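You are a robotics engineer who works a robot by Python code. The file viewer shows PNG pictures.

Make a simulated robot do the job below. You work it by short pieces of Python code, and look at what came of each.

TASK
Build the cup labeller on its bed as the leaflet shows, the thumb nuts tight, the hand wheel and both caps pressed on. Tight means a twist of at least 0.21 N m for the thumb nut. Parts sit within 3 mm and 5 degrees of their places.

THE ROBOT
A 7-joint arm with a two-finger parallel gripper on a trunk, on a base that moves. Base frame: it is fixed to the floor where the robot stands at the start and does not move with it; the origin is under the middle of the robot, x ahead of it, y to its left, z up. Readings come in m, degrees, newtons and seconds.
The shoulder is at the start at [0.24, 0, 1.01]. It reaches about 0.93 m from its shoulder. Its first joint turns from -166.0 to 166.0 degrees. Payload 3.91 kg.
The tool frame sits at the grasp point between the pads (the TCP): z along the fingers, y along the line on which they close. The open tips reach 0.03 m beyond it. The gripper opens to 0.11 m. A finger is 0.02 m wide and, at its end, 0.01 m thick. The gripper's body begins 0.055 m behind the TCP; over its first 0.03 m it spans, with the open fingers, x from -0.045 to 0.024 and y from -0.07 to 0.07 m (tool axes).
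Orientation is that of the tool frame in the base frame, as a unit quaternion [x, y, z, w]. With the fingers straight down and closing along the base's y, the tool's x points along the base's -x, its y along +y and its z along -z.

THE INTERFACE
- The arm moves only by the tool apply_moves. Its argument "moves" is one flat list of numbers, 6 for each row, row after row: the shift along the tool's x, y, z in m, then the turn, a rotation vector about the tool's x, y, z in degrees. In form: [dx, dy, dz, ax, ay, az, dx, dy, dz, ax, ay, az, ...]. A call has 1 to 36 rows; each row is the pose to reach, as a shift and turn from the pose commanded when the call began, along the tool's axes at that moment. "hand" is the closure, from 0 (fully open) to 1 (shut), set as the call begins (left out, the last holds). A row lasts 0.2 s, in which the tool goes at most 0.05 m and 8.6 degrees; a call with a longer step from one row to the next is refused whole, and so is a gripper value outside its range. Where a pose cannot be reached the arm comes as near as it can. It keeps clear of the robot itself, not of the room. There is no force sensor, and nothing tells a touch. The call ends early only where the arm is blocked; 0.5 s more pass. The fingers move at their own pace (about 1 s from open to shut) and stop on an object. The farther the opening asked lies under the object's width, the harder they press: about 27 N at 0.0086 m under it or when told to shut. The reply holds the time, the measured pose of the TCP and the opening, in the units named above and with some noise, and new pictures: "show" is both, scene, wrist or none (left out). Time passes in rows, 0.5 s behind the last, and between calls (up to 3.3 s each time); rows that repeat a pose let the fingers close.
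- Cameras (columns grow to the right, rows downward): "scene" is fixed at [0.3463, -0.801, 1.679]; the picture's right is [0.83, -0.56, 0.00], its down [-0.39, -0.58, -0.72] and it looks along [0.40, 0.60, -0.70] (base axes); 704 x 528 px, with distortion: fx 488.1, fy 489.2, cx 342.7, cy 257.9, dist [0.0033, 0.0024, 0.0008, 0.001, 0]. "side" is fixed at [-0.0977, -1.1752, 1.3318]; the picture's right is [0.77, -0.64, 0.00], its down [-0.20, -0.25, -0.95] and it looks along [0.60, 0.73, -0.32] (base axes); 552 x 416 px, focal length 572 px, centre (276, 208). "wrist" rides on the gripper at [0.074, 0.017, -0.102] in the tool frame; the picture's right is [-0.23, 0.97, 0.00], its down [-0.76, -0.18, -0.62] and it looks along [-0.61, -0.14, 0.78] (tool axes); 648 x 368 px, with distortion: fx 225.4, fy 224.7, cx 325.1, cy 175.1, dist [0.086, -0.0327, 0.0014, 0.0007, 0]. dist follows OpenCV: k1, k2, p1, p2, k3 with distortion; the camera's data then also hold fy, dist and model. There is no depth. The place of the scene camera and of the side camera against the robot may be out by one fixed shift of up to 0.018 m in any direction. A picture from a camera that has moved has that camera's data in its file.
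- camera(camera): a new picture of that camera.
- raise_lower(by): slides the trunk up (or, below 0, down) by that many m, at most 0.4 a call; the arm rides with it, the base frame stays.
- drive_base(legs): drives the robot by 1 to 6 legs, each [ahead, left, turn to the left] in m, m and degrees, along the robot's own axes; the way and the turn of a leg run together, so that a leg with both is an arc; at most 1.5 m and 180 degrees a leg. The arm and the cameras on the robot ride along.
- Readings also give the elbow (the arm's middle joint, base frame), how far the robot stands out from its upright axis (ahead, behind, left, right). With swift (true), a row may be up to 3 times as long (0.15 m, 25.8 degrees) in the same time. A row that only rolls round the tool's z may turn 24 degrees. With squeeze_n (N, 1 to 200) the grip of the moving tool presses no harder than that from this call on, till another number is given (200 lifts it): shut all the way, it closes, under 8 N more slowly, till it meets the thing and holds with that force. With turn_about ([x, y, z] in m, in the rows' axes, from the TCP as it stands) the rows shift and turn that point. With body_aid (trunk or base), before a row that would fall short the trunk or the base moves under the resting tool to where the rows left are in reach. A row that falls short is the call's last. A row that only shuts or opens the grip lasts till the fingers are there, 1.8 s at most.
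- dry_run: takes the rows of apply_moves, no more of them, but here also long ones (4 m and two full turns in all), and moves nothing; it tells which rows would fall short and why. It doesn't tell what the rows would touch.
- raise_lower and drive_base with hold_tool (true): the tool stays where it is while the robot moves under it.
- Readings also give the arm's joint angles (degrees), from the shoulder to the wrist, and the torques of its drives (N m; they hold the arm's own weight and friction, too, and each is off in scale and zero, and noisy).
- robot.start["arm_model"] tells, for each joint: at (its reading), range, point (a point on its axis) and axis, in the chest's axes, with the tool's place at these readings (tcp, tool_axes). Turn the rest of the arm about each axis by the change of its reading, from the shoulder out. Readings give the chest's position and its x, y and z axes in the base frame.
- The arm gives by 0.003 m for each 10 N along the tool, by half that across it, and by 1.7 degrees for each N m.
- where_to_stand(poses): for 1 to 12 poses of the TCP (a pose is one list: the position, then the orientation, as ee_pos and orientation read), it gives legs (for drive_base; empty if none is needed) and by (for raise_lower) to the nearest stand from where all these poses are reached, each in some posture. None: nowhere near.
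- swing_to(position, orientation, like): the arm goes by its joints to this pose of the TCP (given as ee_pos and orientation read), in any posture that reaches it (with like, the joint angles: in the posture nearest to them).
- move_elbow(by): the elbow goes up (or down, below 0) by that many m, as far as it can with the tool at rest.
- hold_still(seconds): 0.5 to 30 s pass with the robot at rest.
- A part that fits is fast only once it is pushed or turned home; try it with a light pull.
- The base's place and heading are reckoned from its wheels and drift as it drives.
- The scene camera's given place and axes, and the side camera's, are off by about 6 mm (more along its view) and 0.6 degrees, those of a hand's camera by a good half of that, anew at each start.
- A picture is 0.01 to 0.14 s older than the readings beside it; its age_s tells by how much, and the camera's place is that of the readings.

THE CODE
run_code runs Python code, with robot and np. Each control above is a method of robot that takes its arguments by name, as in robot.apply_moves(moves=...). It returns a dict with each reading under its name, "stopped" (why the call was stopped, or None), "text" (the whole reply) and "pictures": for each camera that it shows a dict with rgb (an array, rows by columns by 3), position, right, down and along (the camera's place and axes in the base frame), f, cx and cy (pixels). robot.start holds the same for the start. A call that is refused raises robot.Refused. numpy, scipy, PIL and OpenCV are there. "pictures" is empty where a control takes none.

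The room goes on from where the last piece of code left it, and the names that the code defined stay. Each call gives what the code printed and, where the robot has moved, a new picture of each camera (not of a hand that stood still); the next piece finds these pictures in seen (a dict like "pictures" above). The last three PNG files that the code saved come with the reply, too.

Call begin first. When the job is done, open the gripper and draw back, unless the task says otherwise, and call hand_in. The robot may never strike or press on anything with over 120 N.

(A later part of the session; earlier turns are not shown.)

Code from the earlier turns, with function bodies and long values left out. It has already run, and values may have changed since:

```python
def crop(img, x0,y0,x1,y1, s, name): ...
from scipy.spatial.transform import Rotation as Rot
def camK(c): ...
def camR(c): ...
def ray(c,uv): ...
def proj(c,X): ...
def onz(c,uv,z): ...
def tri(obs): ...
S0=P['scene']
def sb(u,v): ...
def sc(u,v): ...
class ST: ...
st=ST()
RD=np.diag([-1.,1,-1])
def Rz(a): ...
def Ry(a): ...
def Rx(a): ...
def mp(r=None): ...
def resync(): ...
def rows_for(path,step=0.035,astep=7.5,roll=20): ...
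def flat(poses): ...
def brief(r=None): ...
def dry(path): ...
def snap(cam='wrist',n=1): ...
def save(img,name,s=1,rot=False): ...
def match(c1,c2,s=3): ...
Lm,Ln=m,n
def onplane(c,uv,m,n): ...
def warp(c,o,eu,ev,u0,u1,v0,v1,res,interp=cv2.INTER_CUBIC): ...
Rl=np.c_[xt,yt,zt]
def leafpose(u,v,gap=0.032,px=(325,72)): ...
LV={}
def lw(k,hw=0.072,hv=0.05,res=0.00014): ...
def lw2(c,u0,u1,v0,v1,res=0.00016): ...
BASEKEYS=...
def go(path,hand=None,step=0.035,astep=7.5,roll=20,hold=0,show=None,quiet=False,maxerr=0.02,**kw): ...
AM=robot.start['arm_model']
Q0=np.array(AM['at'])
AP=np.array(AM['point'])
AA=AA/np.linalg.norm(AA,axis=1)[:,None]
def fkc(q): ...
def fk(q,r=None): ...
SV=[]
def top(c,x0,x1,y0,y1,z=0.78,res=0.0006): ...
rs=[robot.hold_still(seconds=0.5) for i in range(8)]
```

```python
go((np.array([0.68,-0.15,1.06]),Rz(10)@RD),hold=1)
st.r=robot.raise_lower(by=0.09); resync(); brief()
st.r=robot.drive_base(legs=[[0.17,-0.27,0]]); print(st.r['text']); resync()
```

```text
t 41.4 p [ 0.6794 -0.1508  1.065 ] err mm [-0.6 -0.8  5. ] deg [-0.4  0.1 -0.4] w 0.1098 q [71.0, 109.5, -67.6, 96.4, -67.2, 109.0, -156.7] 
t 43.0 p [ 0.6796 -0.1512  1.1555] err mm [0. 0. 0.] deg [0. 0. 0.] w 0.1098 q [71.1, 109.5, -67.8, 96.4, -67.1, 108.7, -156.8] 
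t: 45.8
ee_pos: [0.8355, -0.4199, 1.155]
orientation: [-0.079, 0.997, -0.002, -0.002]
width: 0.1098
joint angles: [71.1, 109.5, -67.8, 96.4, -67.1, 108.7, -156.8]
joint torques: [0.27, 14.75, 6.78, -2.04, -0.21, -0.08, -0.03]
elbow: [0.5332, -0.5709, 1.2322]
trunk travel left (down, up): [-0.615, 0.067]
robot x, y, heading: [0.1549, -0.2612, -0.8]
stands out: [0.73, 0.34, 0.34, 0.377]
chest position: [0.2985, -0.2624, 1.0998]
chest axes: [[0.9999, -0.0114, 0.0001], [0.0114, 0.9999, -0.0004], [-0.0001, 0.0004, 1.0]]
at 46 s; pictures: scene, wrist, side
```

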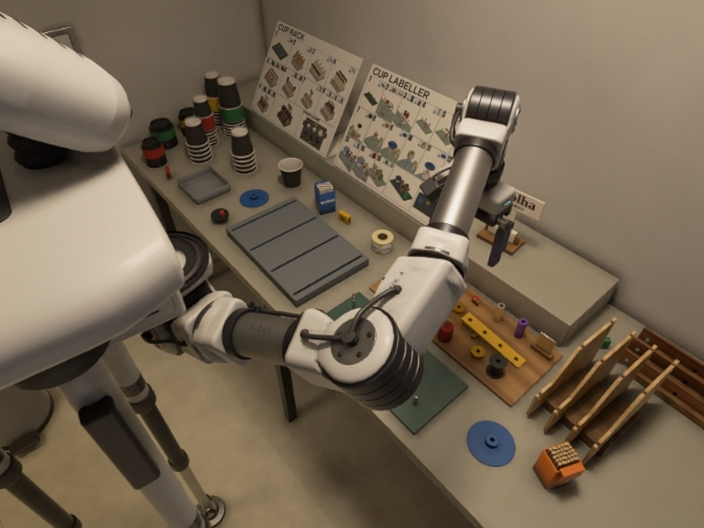

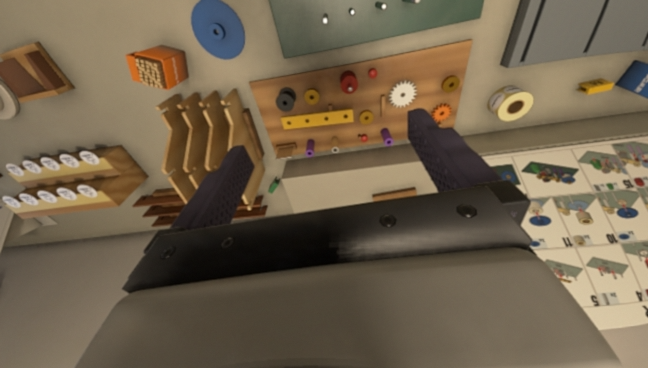

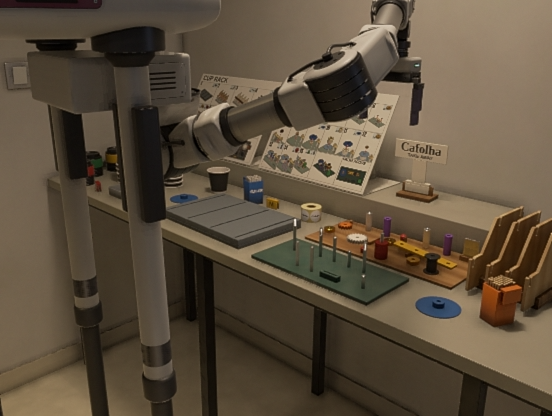

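```python
A0=snap(n=3)
go((np.array([0.80,-0.66,1.15]),Rz(25)@Rx(-20)@RD),hold=2); A1=snap(n=3)
go((np.array([0.74,-0.80,1.14]),Rz(25)@Rx(-35)@RD),hold=2); A2=snap(n=3)
save(A0['rgb'][:250],'a.png',2.8,True);save(A1['rgb'][:260],'b.png',2.8,True);save(A2['rgb'][:280],'c.png',2.8,True)
```

```text
EXTRA {'out of reach, approached as far as the arm can': 'row 3 (row 3: joint 6, 7 at its end (1 is at the shoulder); short by 0.013 m and 1.0 degrees)'}
t 47.4 p [ 0.8208 -0.5101  1.1546] err mm [ 20.8 149.9   4.6] deg [ 11.4   3.5 -10.1] w 0.1098 q [76.6, 103.6, -63.4, 96.3, -80.7, 114.7, -172.2] 
Traceback (most recent call last):
  File "code13", line 3, in <module>
    go((np.array([0.80,-0.66,1.15]),Rz(25)@Rx(-20)@RD),hold=2); A1=snap(n=3)
    ~~^^^^^^^^^^^^^^^^^^^^^^^^^^^^^^^^^^^^^^^^^^^^^^^^^^^^^^^^
  File "code9", line 15, in go
    brief(); resync(); raise RuntimeError('stopped/short')
                       ^^^^^^^^^^^^^^^^^^^^^^^^^^^^^^^^^^^
RuntimeError: stopped/short
at 47 s; pictures: scene, wrist, side
```

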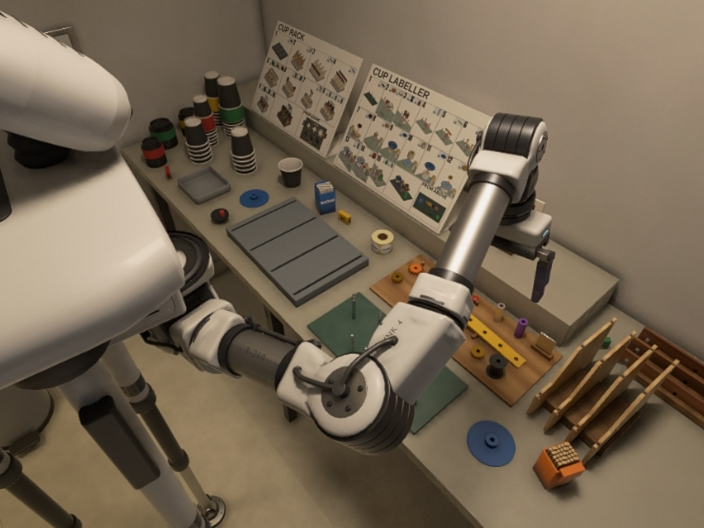

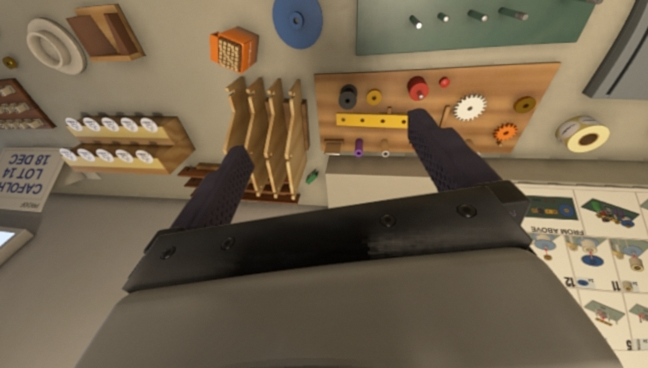

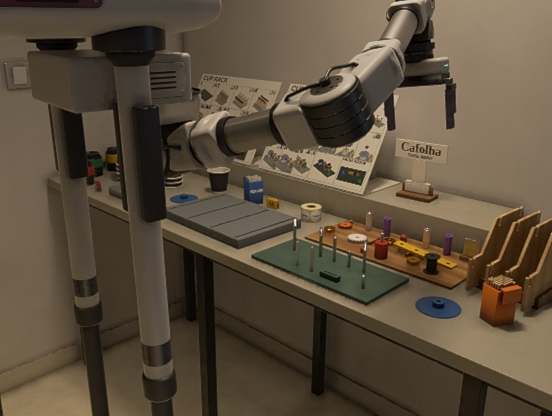

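```python
def RY(a): return Rz(a)@RD
def yawof(R): return np.degrees(np.arctan2(-R[1,0],-R[0,0]))
go([(np.array([0.82,-0.51,1.12]),RY(-30)),(np.array([0.82,-0.55,1.10]),RY(-85))],hold=2); A1=snap(n=3)
go((np.array([0.80,-0.76,1.10]),Rx(-15)@RY(-85)),hold=2); A2=snap(n=3)
save(A0['rgb'][:250],'a.png',2.8,True);save(A1['rgb'][:260],'b.png',2.8,True);save(A2['rgb'][:260],'c.png',2.8,True)
```

```text
t 50.9 p [ 0.8197 -0.5494  1.0972] err mm [-0.3  0.6 -2.8] deg [ 0.2 -0.2 -0.2] w 0.1098 q [83.3, 110.1, -78.9, 92.7, -68.8, 99.3, -82.3] 
t 52.9 p [ 0.8033 -0.7581  1.0964] err mm [ 3.3  1.9 -3.6] deg [ 0.2  0.2 -0. ] w 0.1098 q [84.0, 110.1, -87.0, 70.2, -86.3, 96.0, -109.4]
at 53 s; pictures: scene, wrist, side, a.png, b.png, c.png
```

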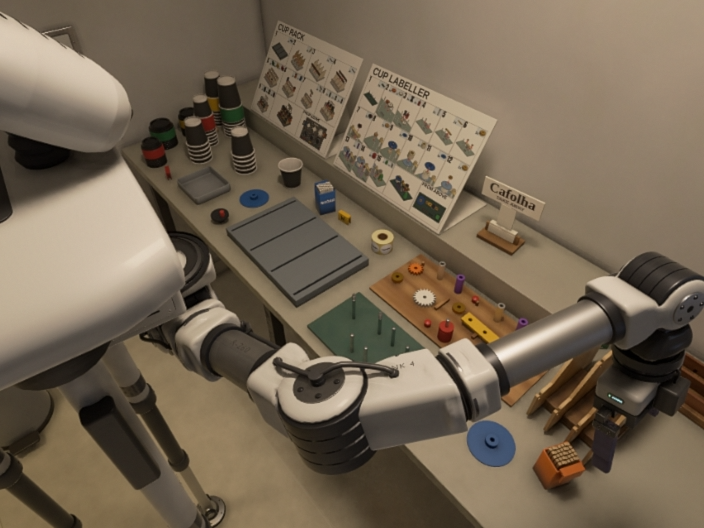

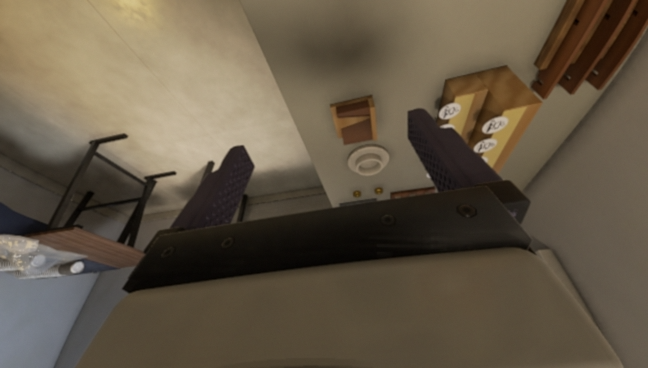

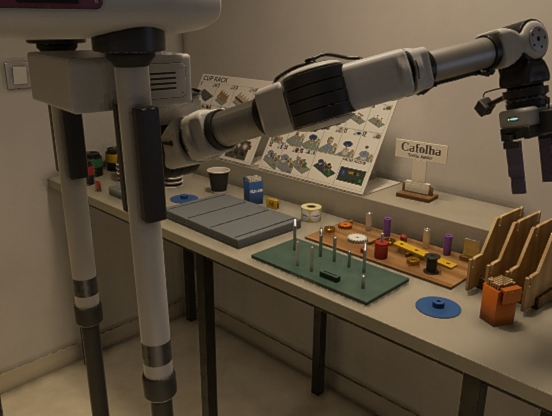

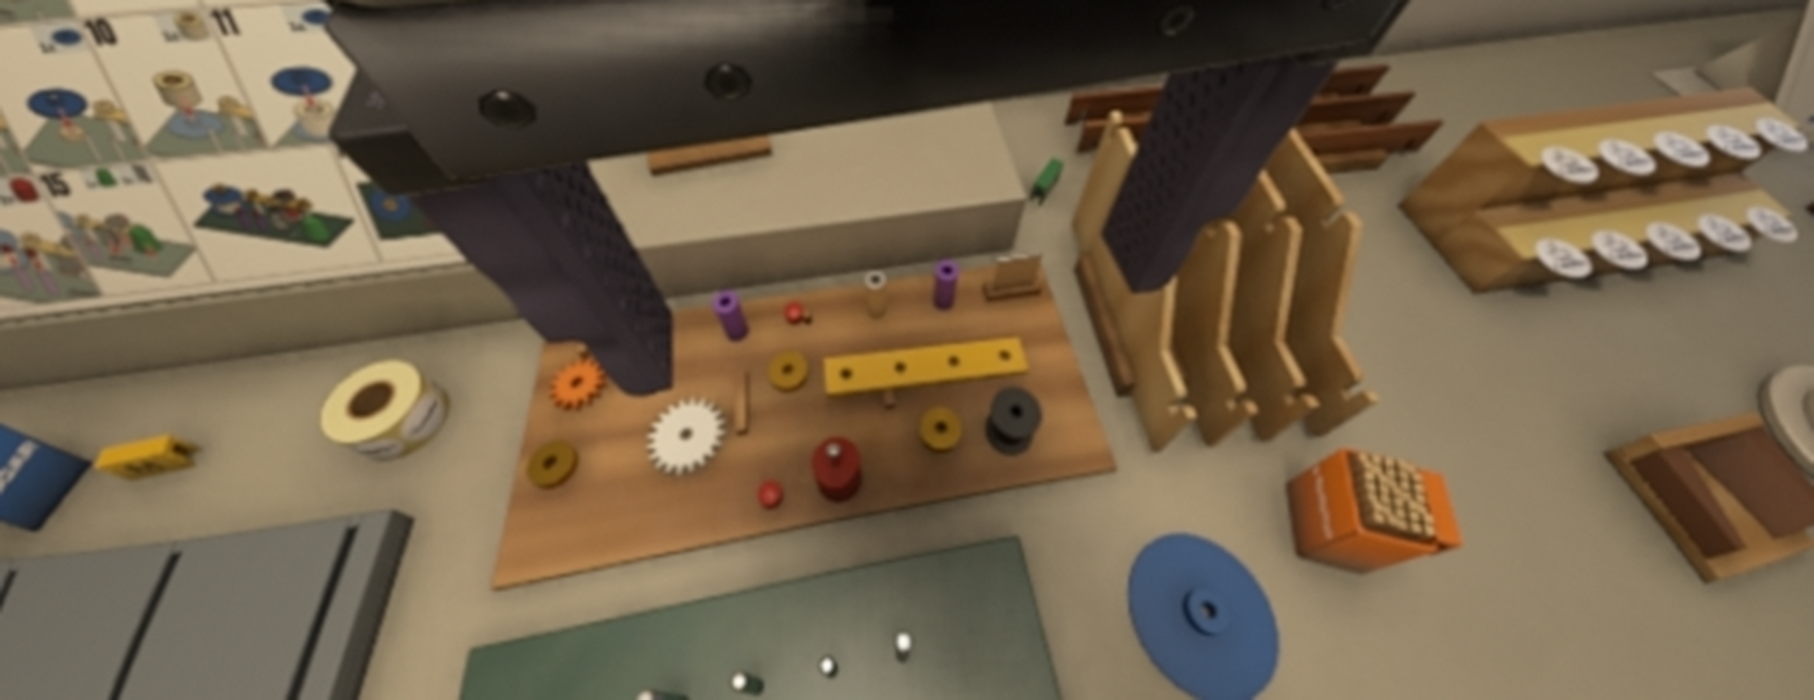

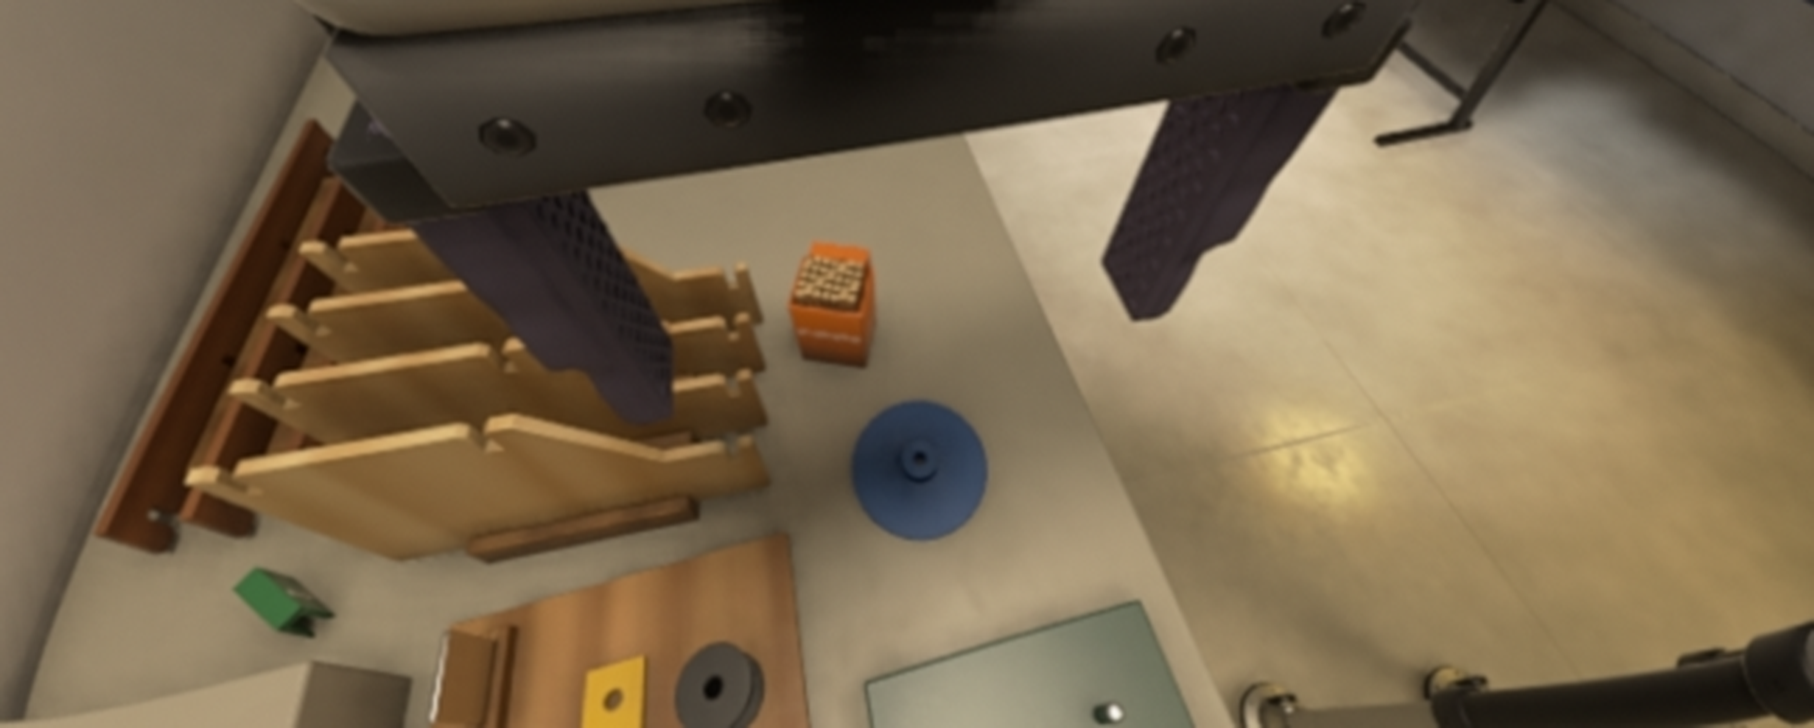

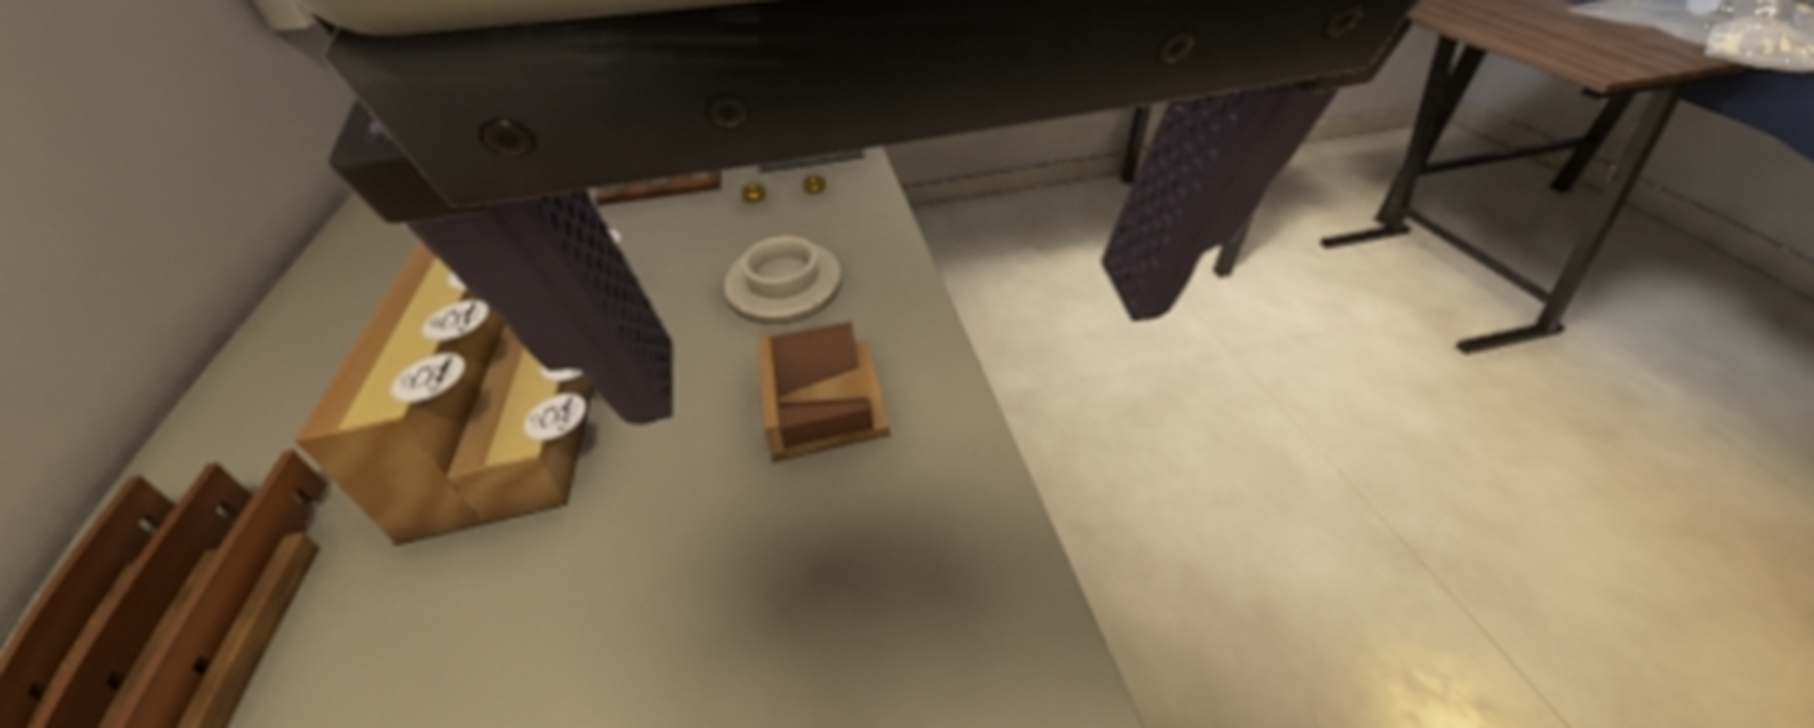

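```python
st.yaw=-85
def yawpath(p1,y1,n=None):
    p0=st.p;y0=st.yaw
    n=max(1,int(np.ceil(abs(y1-y0)/60)))
    return [(p0+(np.array(p1)-p0)*i/n,RY(y0+(y1-y0)*i/n)) for i in range(1,n+1)]
def mv(p,yaw=None,**kw):
    yaw=st.yaw if yaw is None else yaw
    try:
        r=go(yawpath(np.array(p,float),yaw),**kw); st.yaw=yaw
    except RuntimeError:
        y=yawof(st.R); k=np.round(((st.yaw+yaw)/2-y)/360); st.yaw=y+360*k; raise
    return r
def view(n=3):
    r=robot.hold_still(seconds=0.5); st.r=r
    c=snap(n=n); c['r']={k:v for k,v in r.items() if k!='pictures'}; c['cmd']=(st.p.copy(),st.R.copy()); return c
CV=[]
mv([0.82,-0.55,1.08],-85)
for x,y,z,yaw in [(0.78,-0.40,0.96,-85),(0.78,-0.28,0.95,-85),(0.93,-0.25,0.94,-85),(0.93,-0.38,0.93,-85),(0.92,-0.46,0.93,-40),(0.93,-0.44,0.91,0),(0.92,-0.33,0.91,0),(0.91,-0.22,0.91,0),(0.76,-0.25,0.94,0),(0.77,-0.40,0.94,0)]:
    mv([x,y,z],yaw); CV.append(view()); 
    c=CV[-1];p_,R_=mp(c['r']);print('   ',R_.T@(c['position']-p_),(fk(c['r']['joint angles'])[0]-p_)*1e3,c['r']['chest position'])
save(CV[5]['rgb'][:230],'a.png',2.8,True);save(CV[6]['rgb'][:230],'b.png',2.8,True);save(CV[7]['rgb'][:230],'c.png',2.8,True)
```

```text
t 54.7 p [ 0.8219 -0.5449  1.0767] err mm [ 1.9  5.1 -3.3] deg [ 0.1 -0.2 -0.2] w 0.1098 q [83.2, 108.3, -79.8, 94.8, -70.8, 97.9, -80.9] 
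t 56.4 p [ 0.7815 -0.397   0.9563] err mm [ 1.5  3.  -3.7] deg [ 0.1 -0.2 -0.2] w 0.1098 q [80.7, 103.2, -87.2, 122.3, -77.5, 85.1, -54.2] 
    [ 0.0748  0.0172 -0.1024] [-0.4102  0.2671 -0.5277] [0.2986, -0.2634, 1.0991]
t 58.1 p [ 0.7817 -0.2777  0.9473] err mm [ 1.7  2.3 -2.7] deg [ 0.1 -0.2 -0.2] w 0.1098 q [65.6, 104.6, -88.7, 126.6, -77.6, 82.3, -35.2] 
    [ 0.0757  0.0167 -0.1016] [ 0.8533  0.3956 -1.3885] [0.2986, -0.2634, 1.0991]
t 60.1 p [ 0.9296 -0.2493  0.9372] err mm [-0.4  0.7 -2.8] deg [ 0.2 -0.2 -0.2] w 0.1098 q [45.8, 101.6, -94.3, 96.2, -78.9, 84.5, -46.2] 
    [ 0.0746  0.0171 -0.1023] [ 0.4234 -0.3199 -0.4975] [0.2986, -0.2634, 1.0991]
t 61.7 p [ 0.9317 -0.3785  0.9273] err mm [ 1.7  1.5 -2.7] deg [ 0.2 -0.1 -0.1] w 0.1098 q [58.0, 100.2, -94.9, 93.2, -80.0, 84.3, -61.3] 
    [ 0.075   0.0174 -0.1029] [-0.2293  0.0277 -0.5471] [0.2986, -0.2634, 1.0991]
t 63.8 p [ 0.9196 -0.4582  0.9293] err mm [-0.4  1.8 -0.7] deg [ 0.5 -0.2  0.1] w 0.1098 q [65.1, 98.0, -92.9, 90.3, -81.6, 86.7, -116.0] 
    [ 0.0736  0.019  -0.1033] [ 0.5321 -0.7552  0.0101] [0.2986, -0.2634, 1.0991]
t 65.9 p [ 0.9316 -0.438   0.9097] err mm [ 1.6  2.  -0.3] deg [ 0.2 -0.1  0.2] w 0.1098 q [62.2, 95.5, -93.5, 89.6, -84.4, 86.4, -153.8] 
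    [ 0.0748  0.0177 -0.1013] [-0.227  -0.0311 -1.8026] [0.2986, -0.2634, 1.0991]
t 67.7 p [ 0.921  -0.3283  0.9072] err mm [ 1.   1.7 -2.8] deg [ 0.2 -0.1 -0. ] w 0.1098 q [55.0, 96.1, -93.5, 97.6, -84.4, 85.5, -138.5] 
    [ 0.073   0.0193 -0.1022] [ 0.7491  0.3509 -0.9093] [0.2986, -0.2634, 1.0991]
t 69.5 p [ 0.9094 -0.2175  0.9091] err mm [-0.6  2.5 -0.9] deg [ 0.2 -0.1 -0. ] w 0.1098 q [44.5, 96.6, -93.5, 100.9, -84.1, 85.1, -124.8] 
    [ 0.074   0.0179 -0.1008] [-0.2861 -0.4916 -1.2753] [0.2986, -0.2634, 1.0991]
t 71.4 p [ 0.7613 -0.2463  0.9389] err mm [ 1.3  3.7 -1.1] deg [ 0.2 -0.2 -0. ] w 0.1098 q [62.8, 99.4, -87.0, 130.8, -81.1, 85.8, -112.8] 
    [ 0.074   0.0179 -0.103 ] [-2.0244 -0.6146 -1.4185] [0.2975, -0.2631, 1.1007]
t 73.3 p [ 0.7714 -0.3975  0.9373] err mm [ 1.4  2.5 -2.7] deg [0.3 0.  0.1] w 0.1098 q [81.8, 97.3, -87.2, 124.3, -82.1, 87.8, -138.2] 
    [ 0.0736  0.018  -0.1025] [-0.7341 -0.3109 -1.0679] [0.2974, -0.2631, 1.1007]
at 74 s; pictures: scene, wrist, side, a.png, b.png, c.png
```

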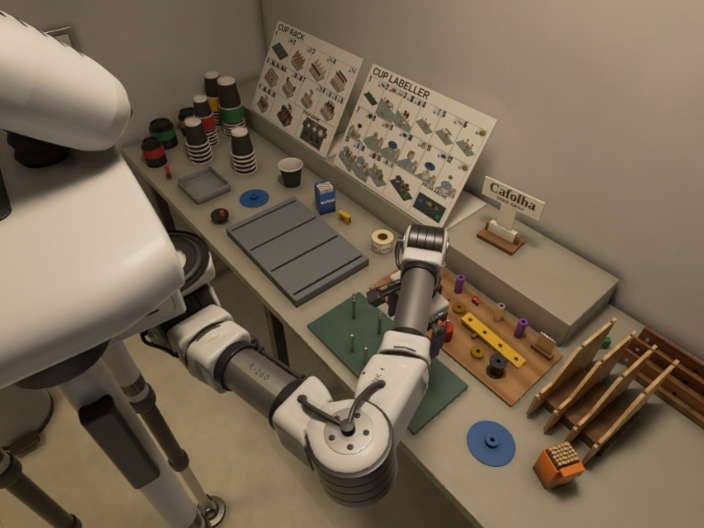

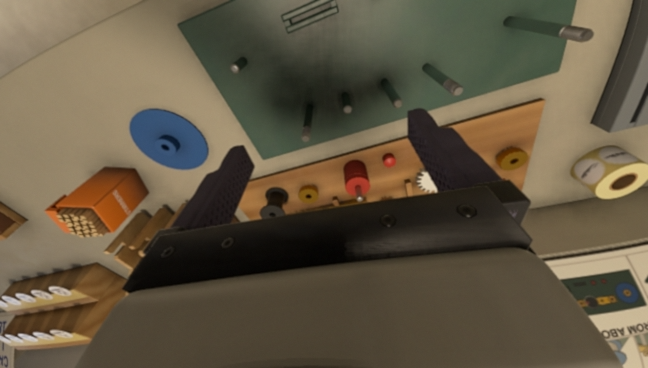

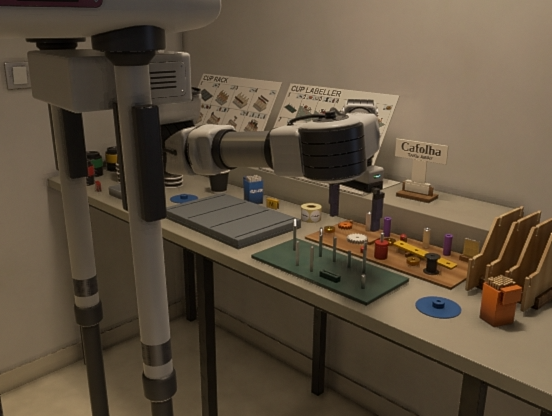

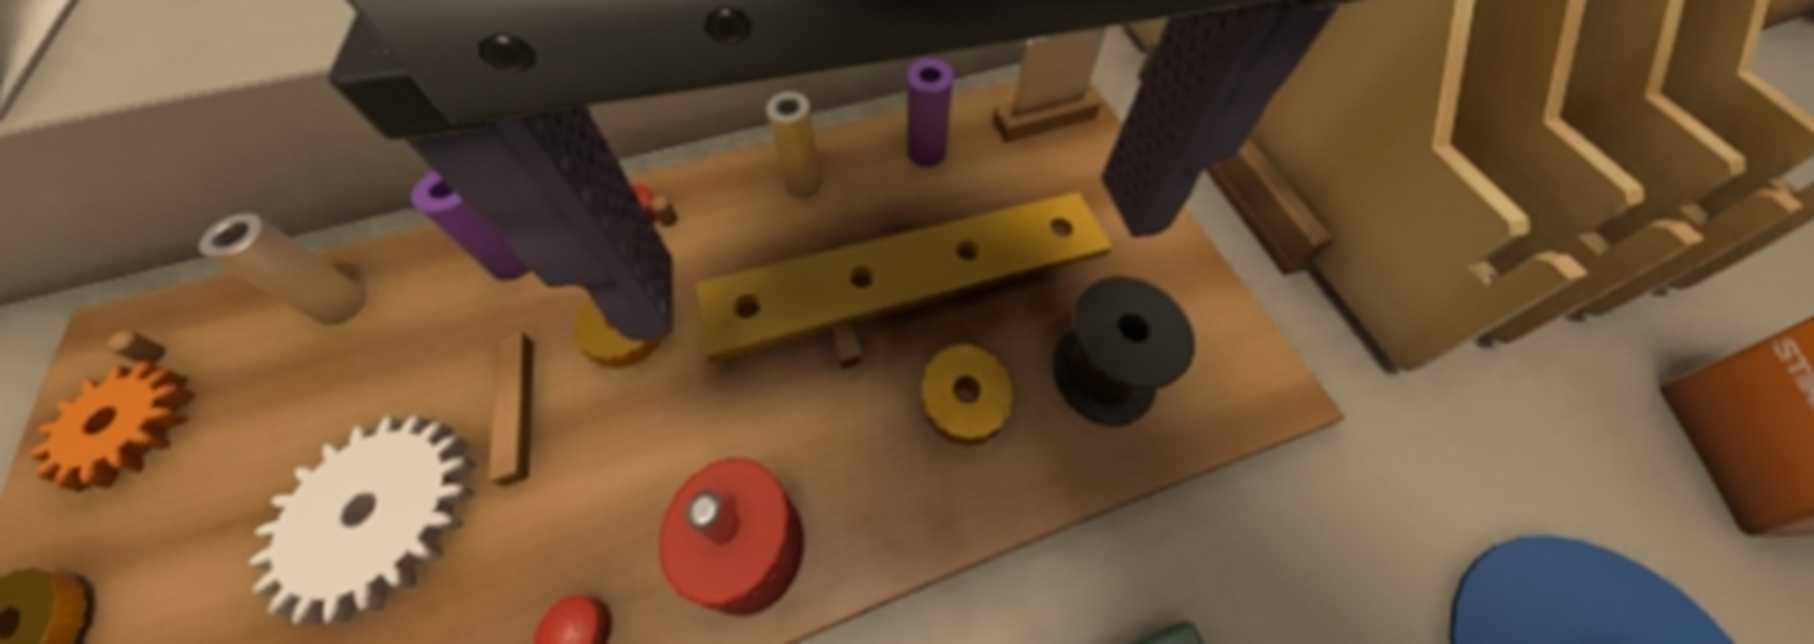

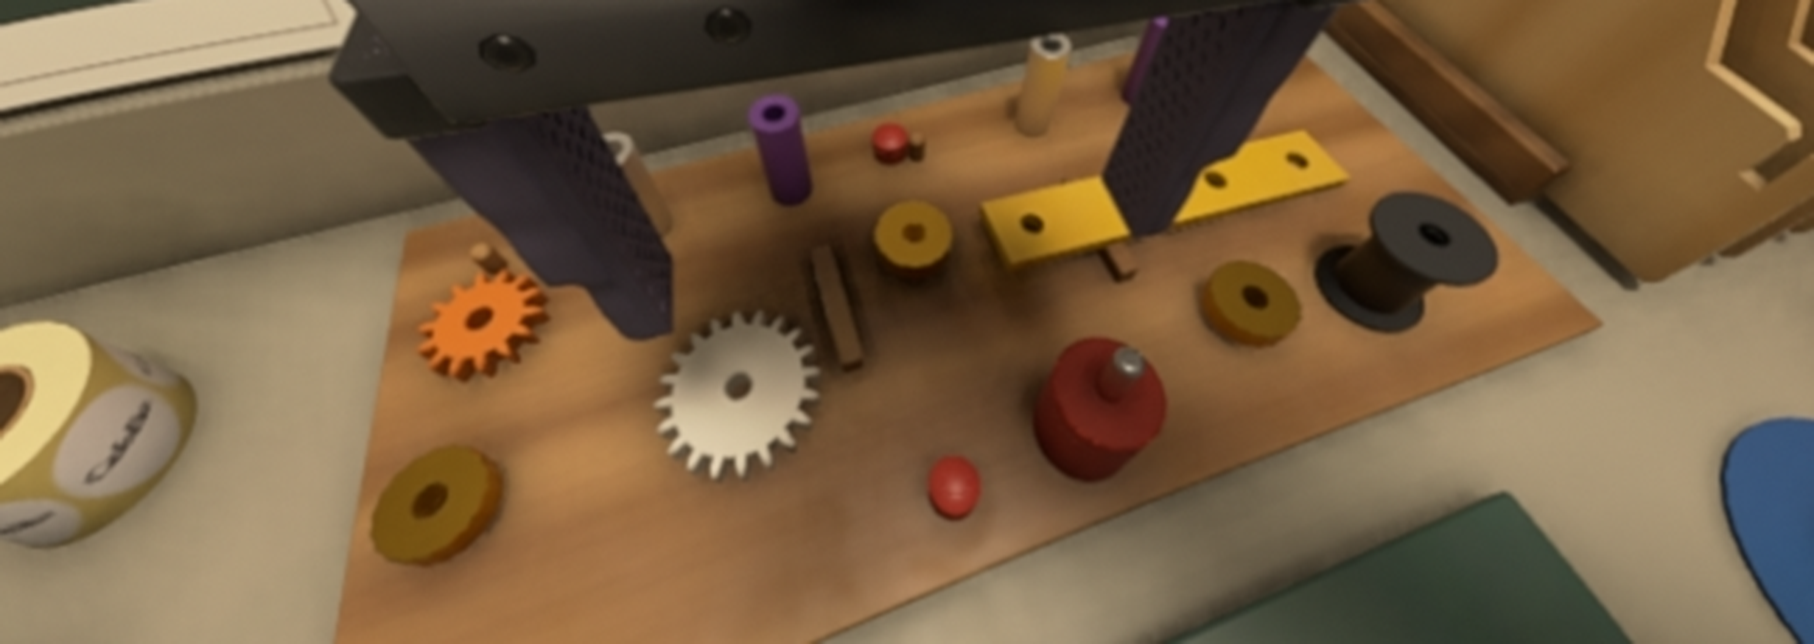

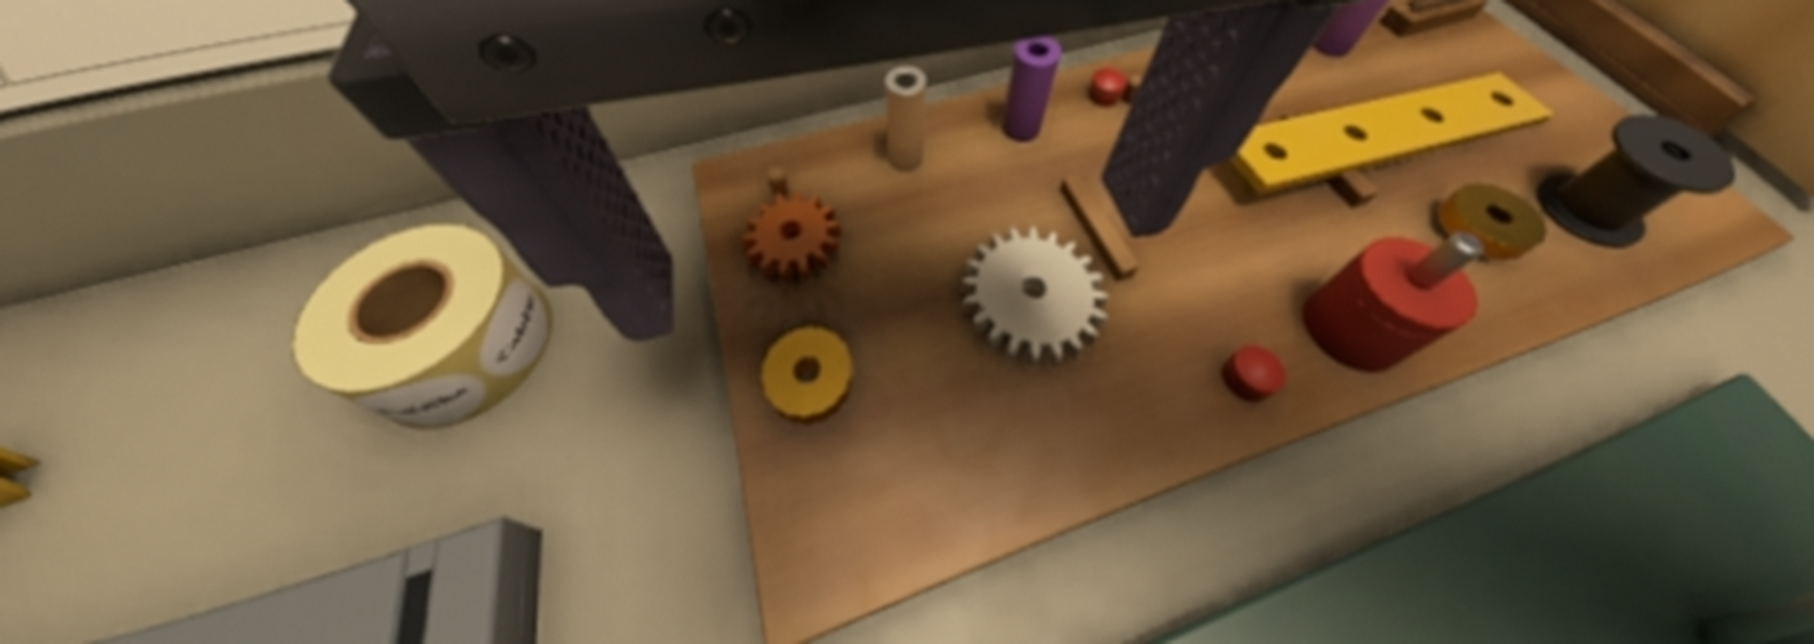

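```python
crop(S0['rgb'],110,60,400,260,5.5,'a.png')
crop(seen['scene']['rgb'],110,60,400,260,5.5,'a.png')
crop(SV[3]['rgb'][::-1,::-1].copy(),470,0,648,170,7,'b.png')
crop(seen['side']['rgb'],0,100,330,260,5,'c.png')
```

```text
at 74 s; pictures: a.png, b.png, c.png
```

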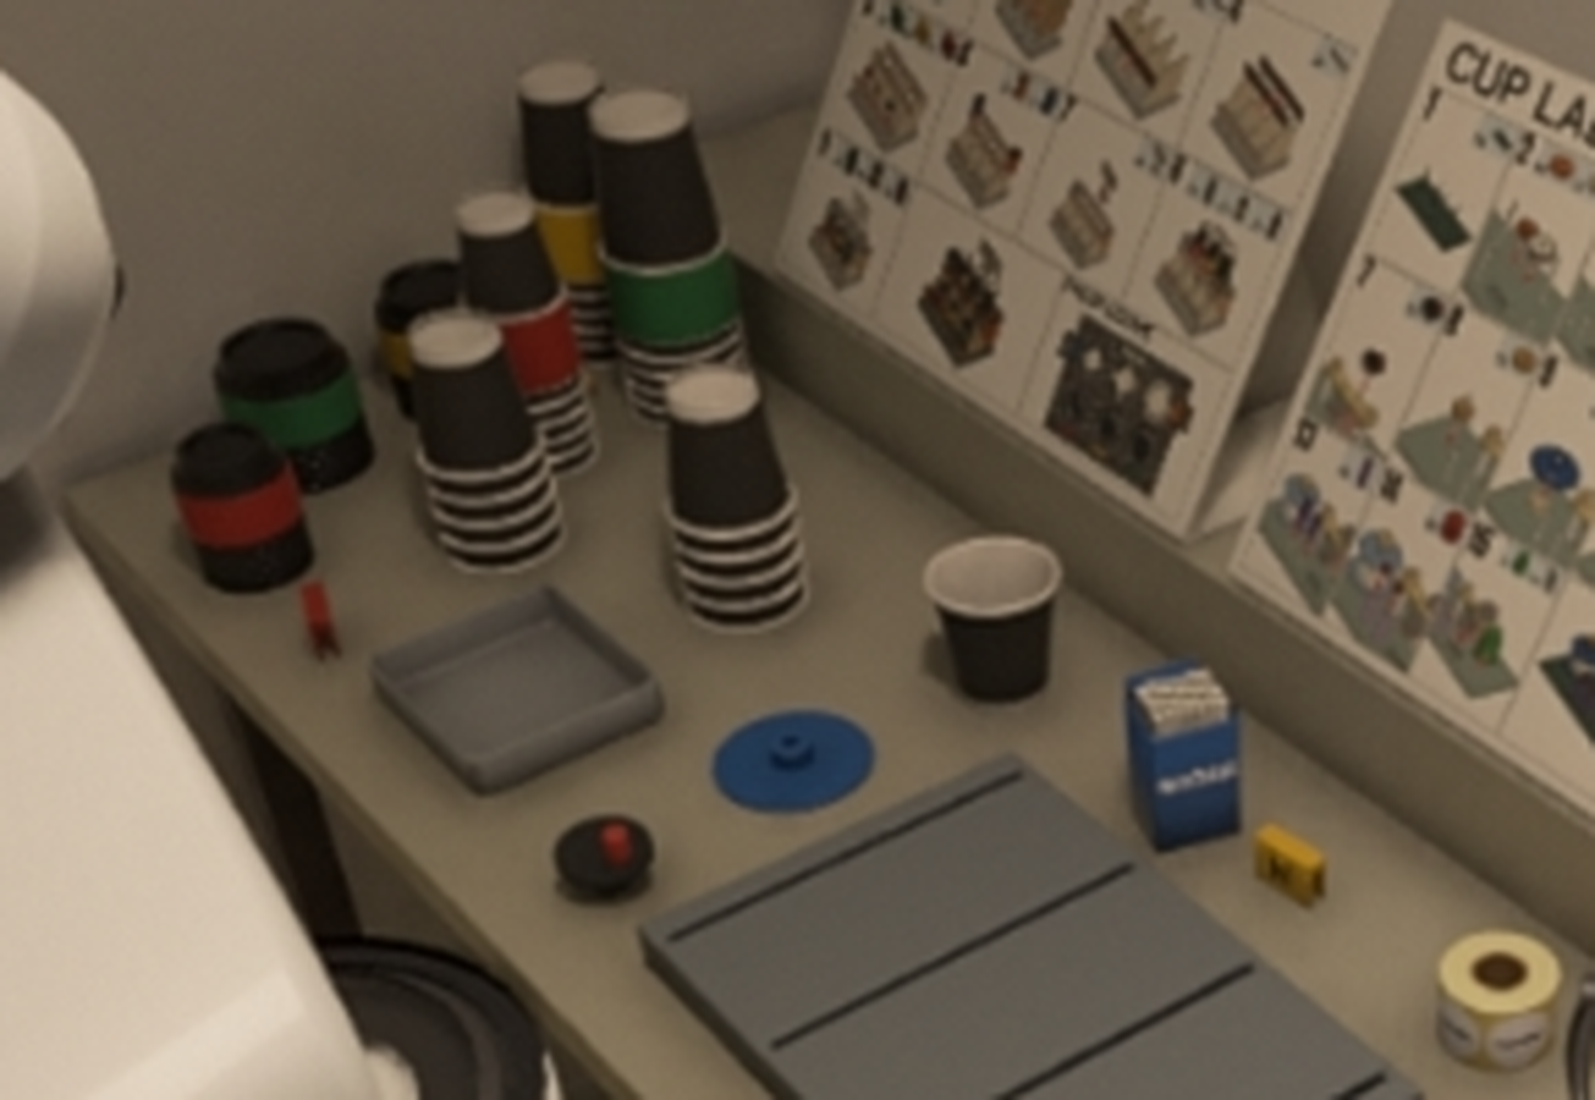

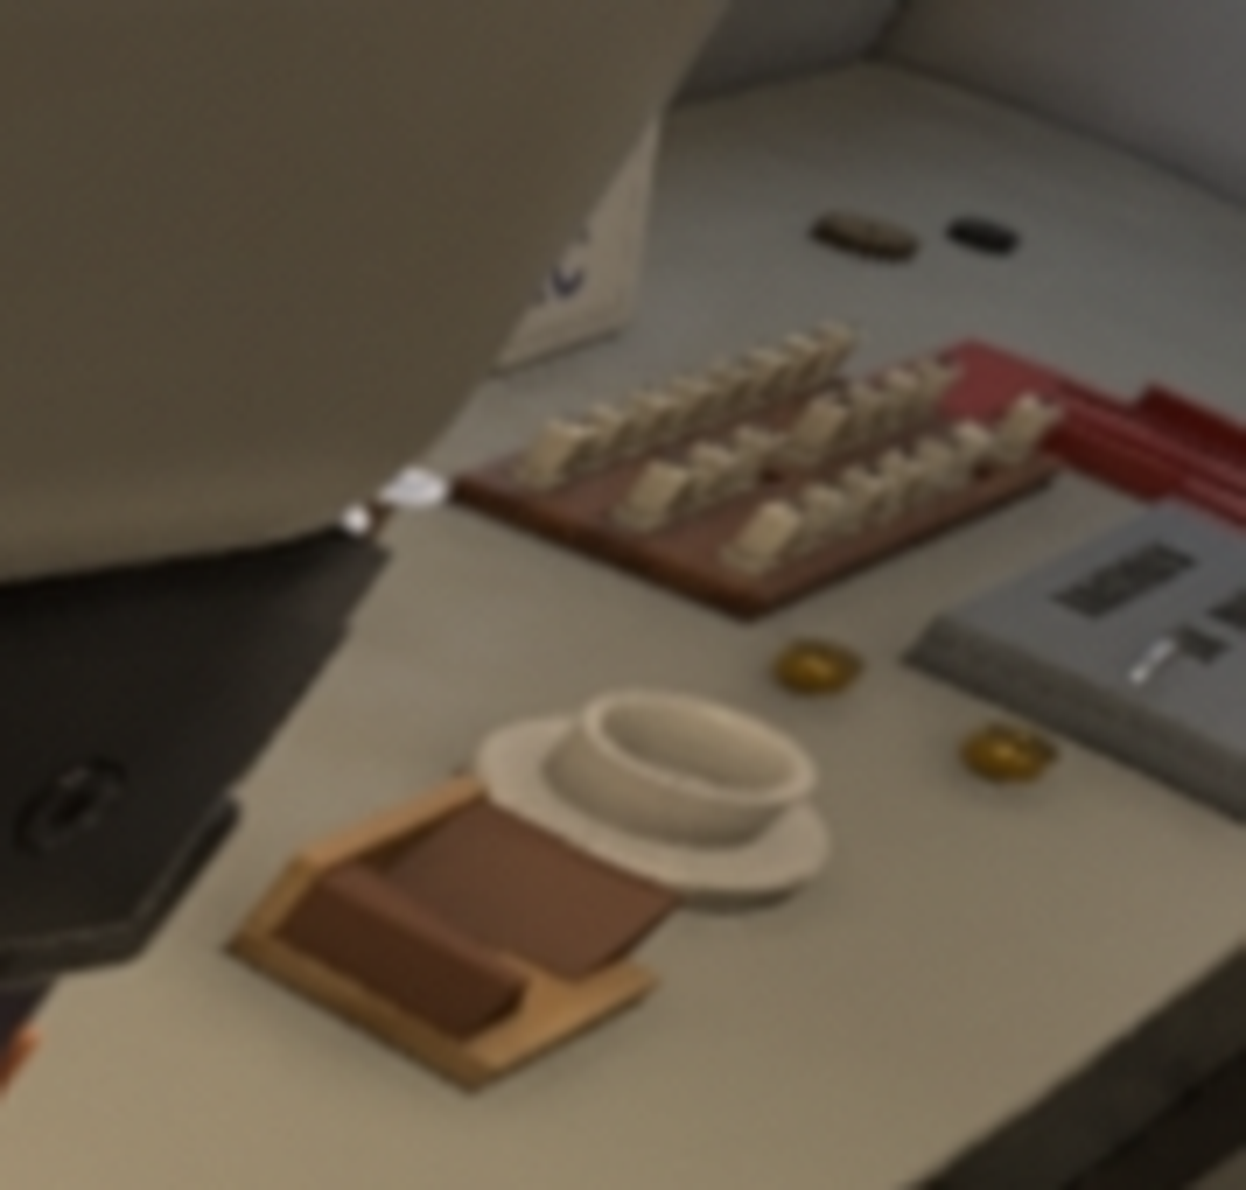

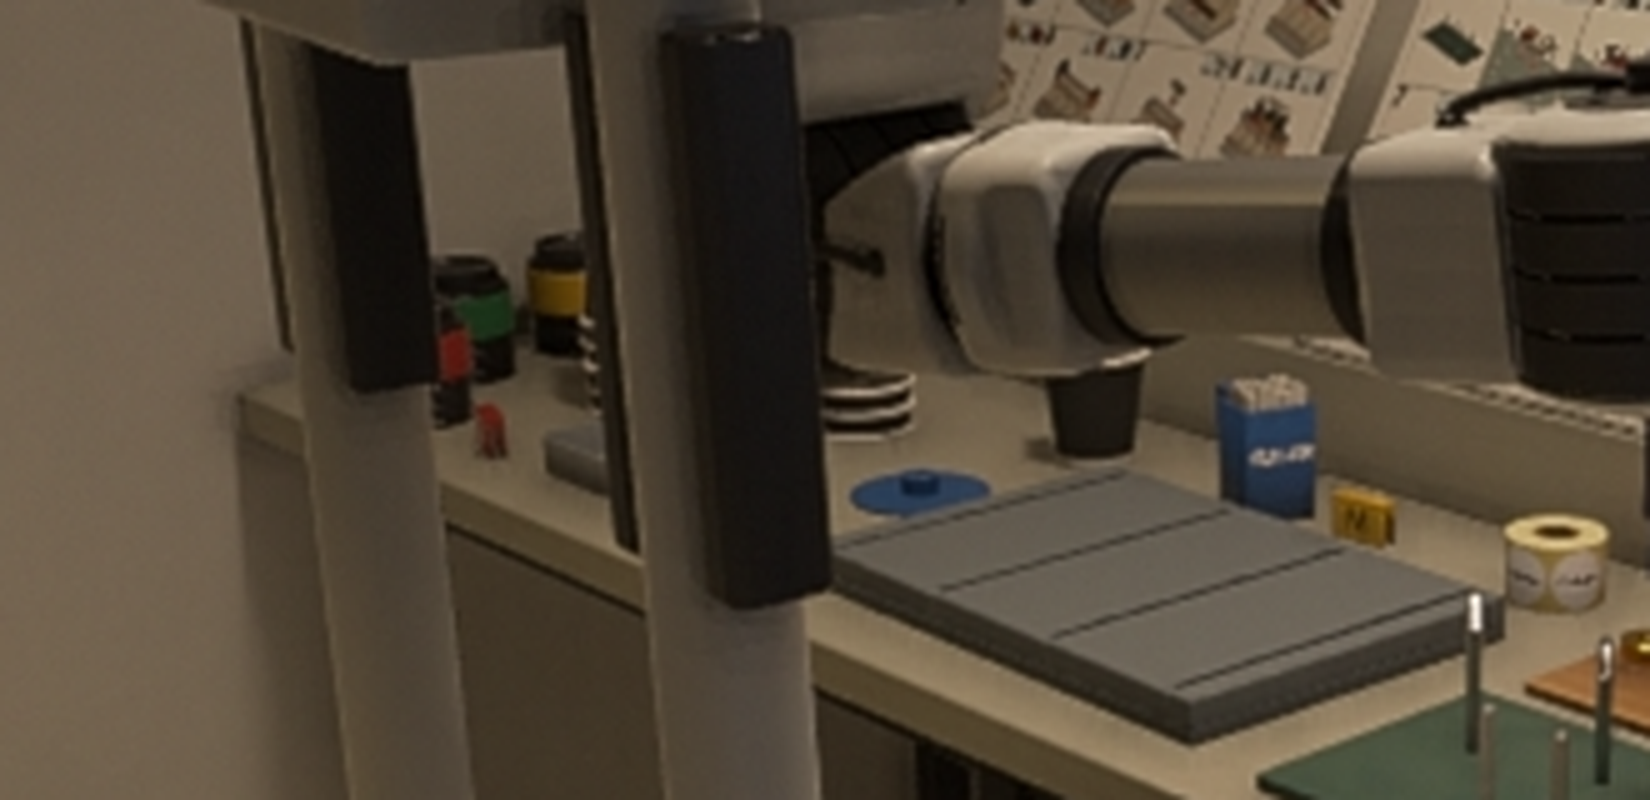

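```python
def un(u,v): return (647-(470+(u+.5)/7-.5),367-((v+.5)/7-.5))
for n,a,b in [('brown',(812,228),(918,248)),('black',(947,228),(1018,242)),('nut',(775,665),(860,665)),('corner',(875,55),(875,55))]:
    A,B=onz(SV[3],un(*a),0.78),onz(SV[3],un(*b),0.78);print(n,(A+B)/2,np.linalg.norm(A-B))
save(np.vstack([CV[i]['rgb'][:230] for i in (0,1,8,9)]),'a.png',2,True)
save(np.vstack([CV[i]['rgb'][:230] for i in (2,3,4)]),'b.png',2.2,True)
```

```text
brown [ 1.2029 -1.8068  0.78  ] 0.05467628975671981
black [ 1.1817 -1.894   0.78  ] 0.03915628041288612
nut [ 0.9123 -1.2862  0.78  ] 0.0348747312371442
corner [ 1.4335 -2.2165  0.78  ] 0.0
at 74 s; pictures: a.png, b.png
```

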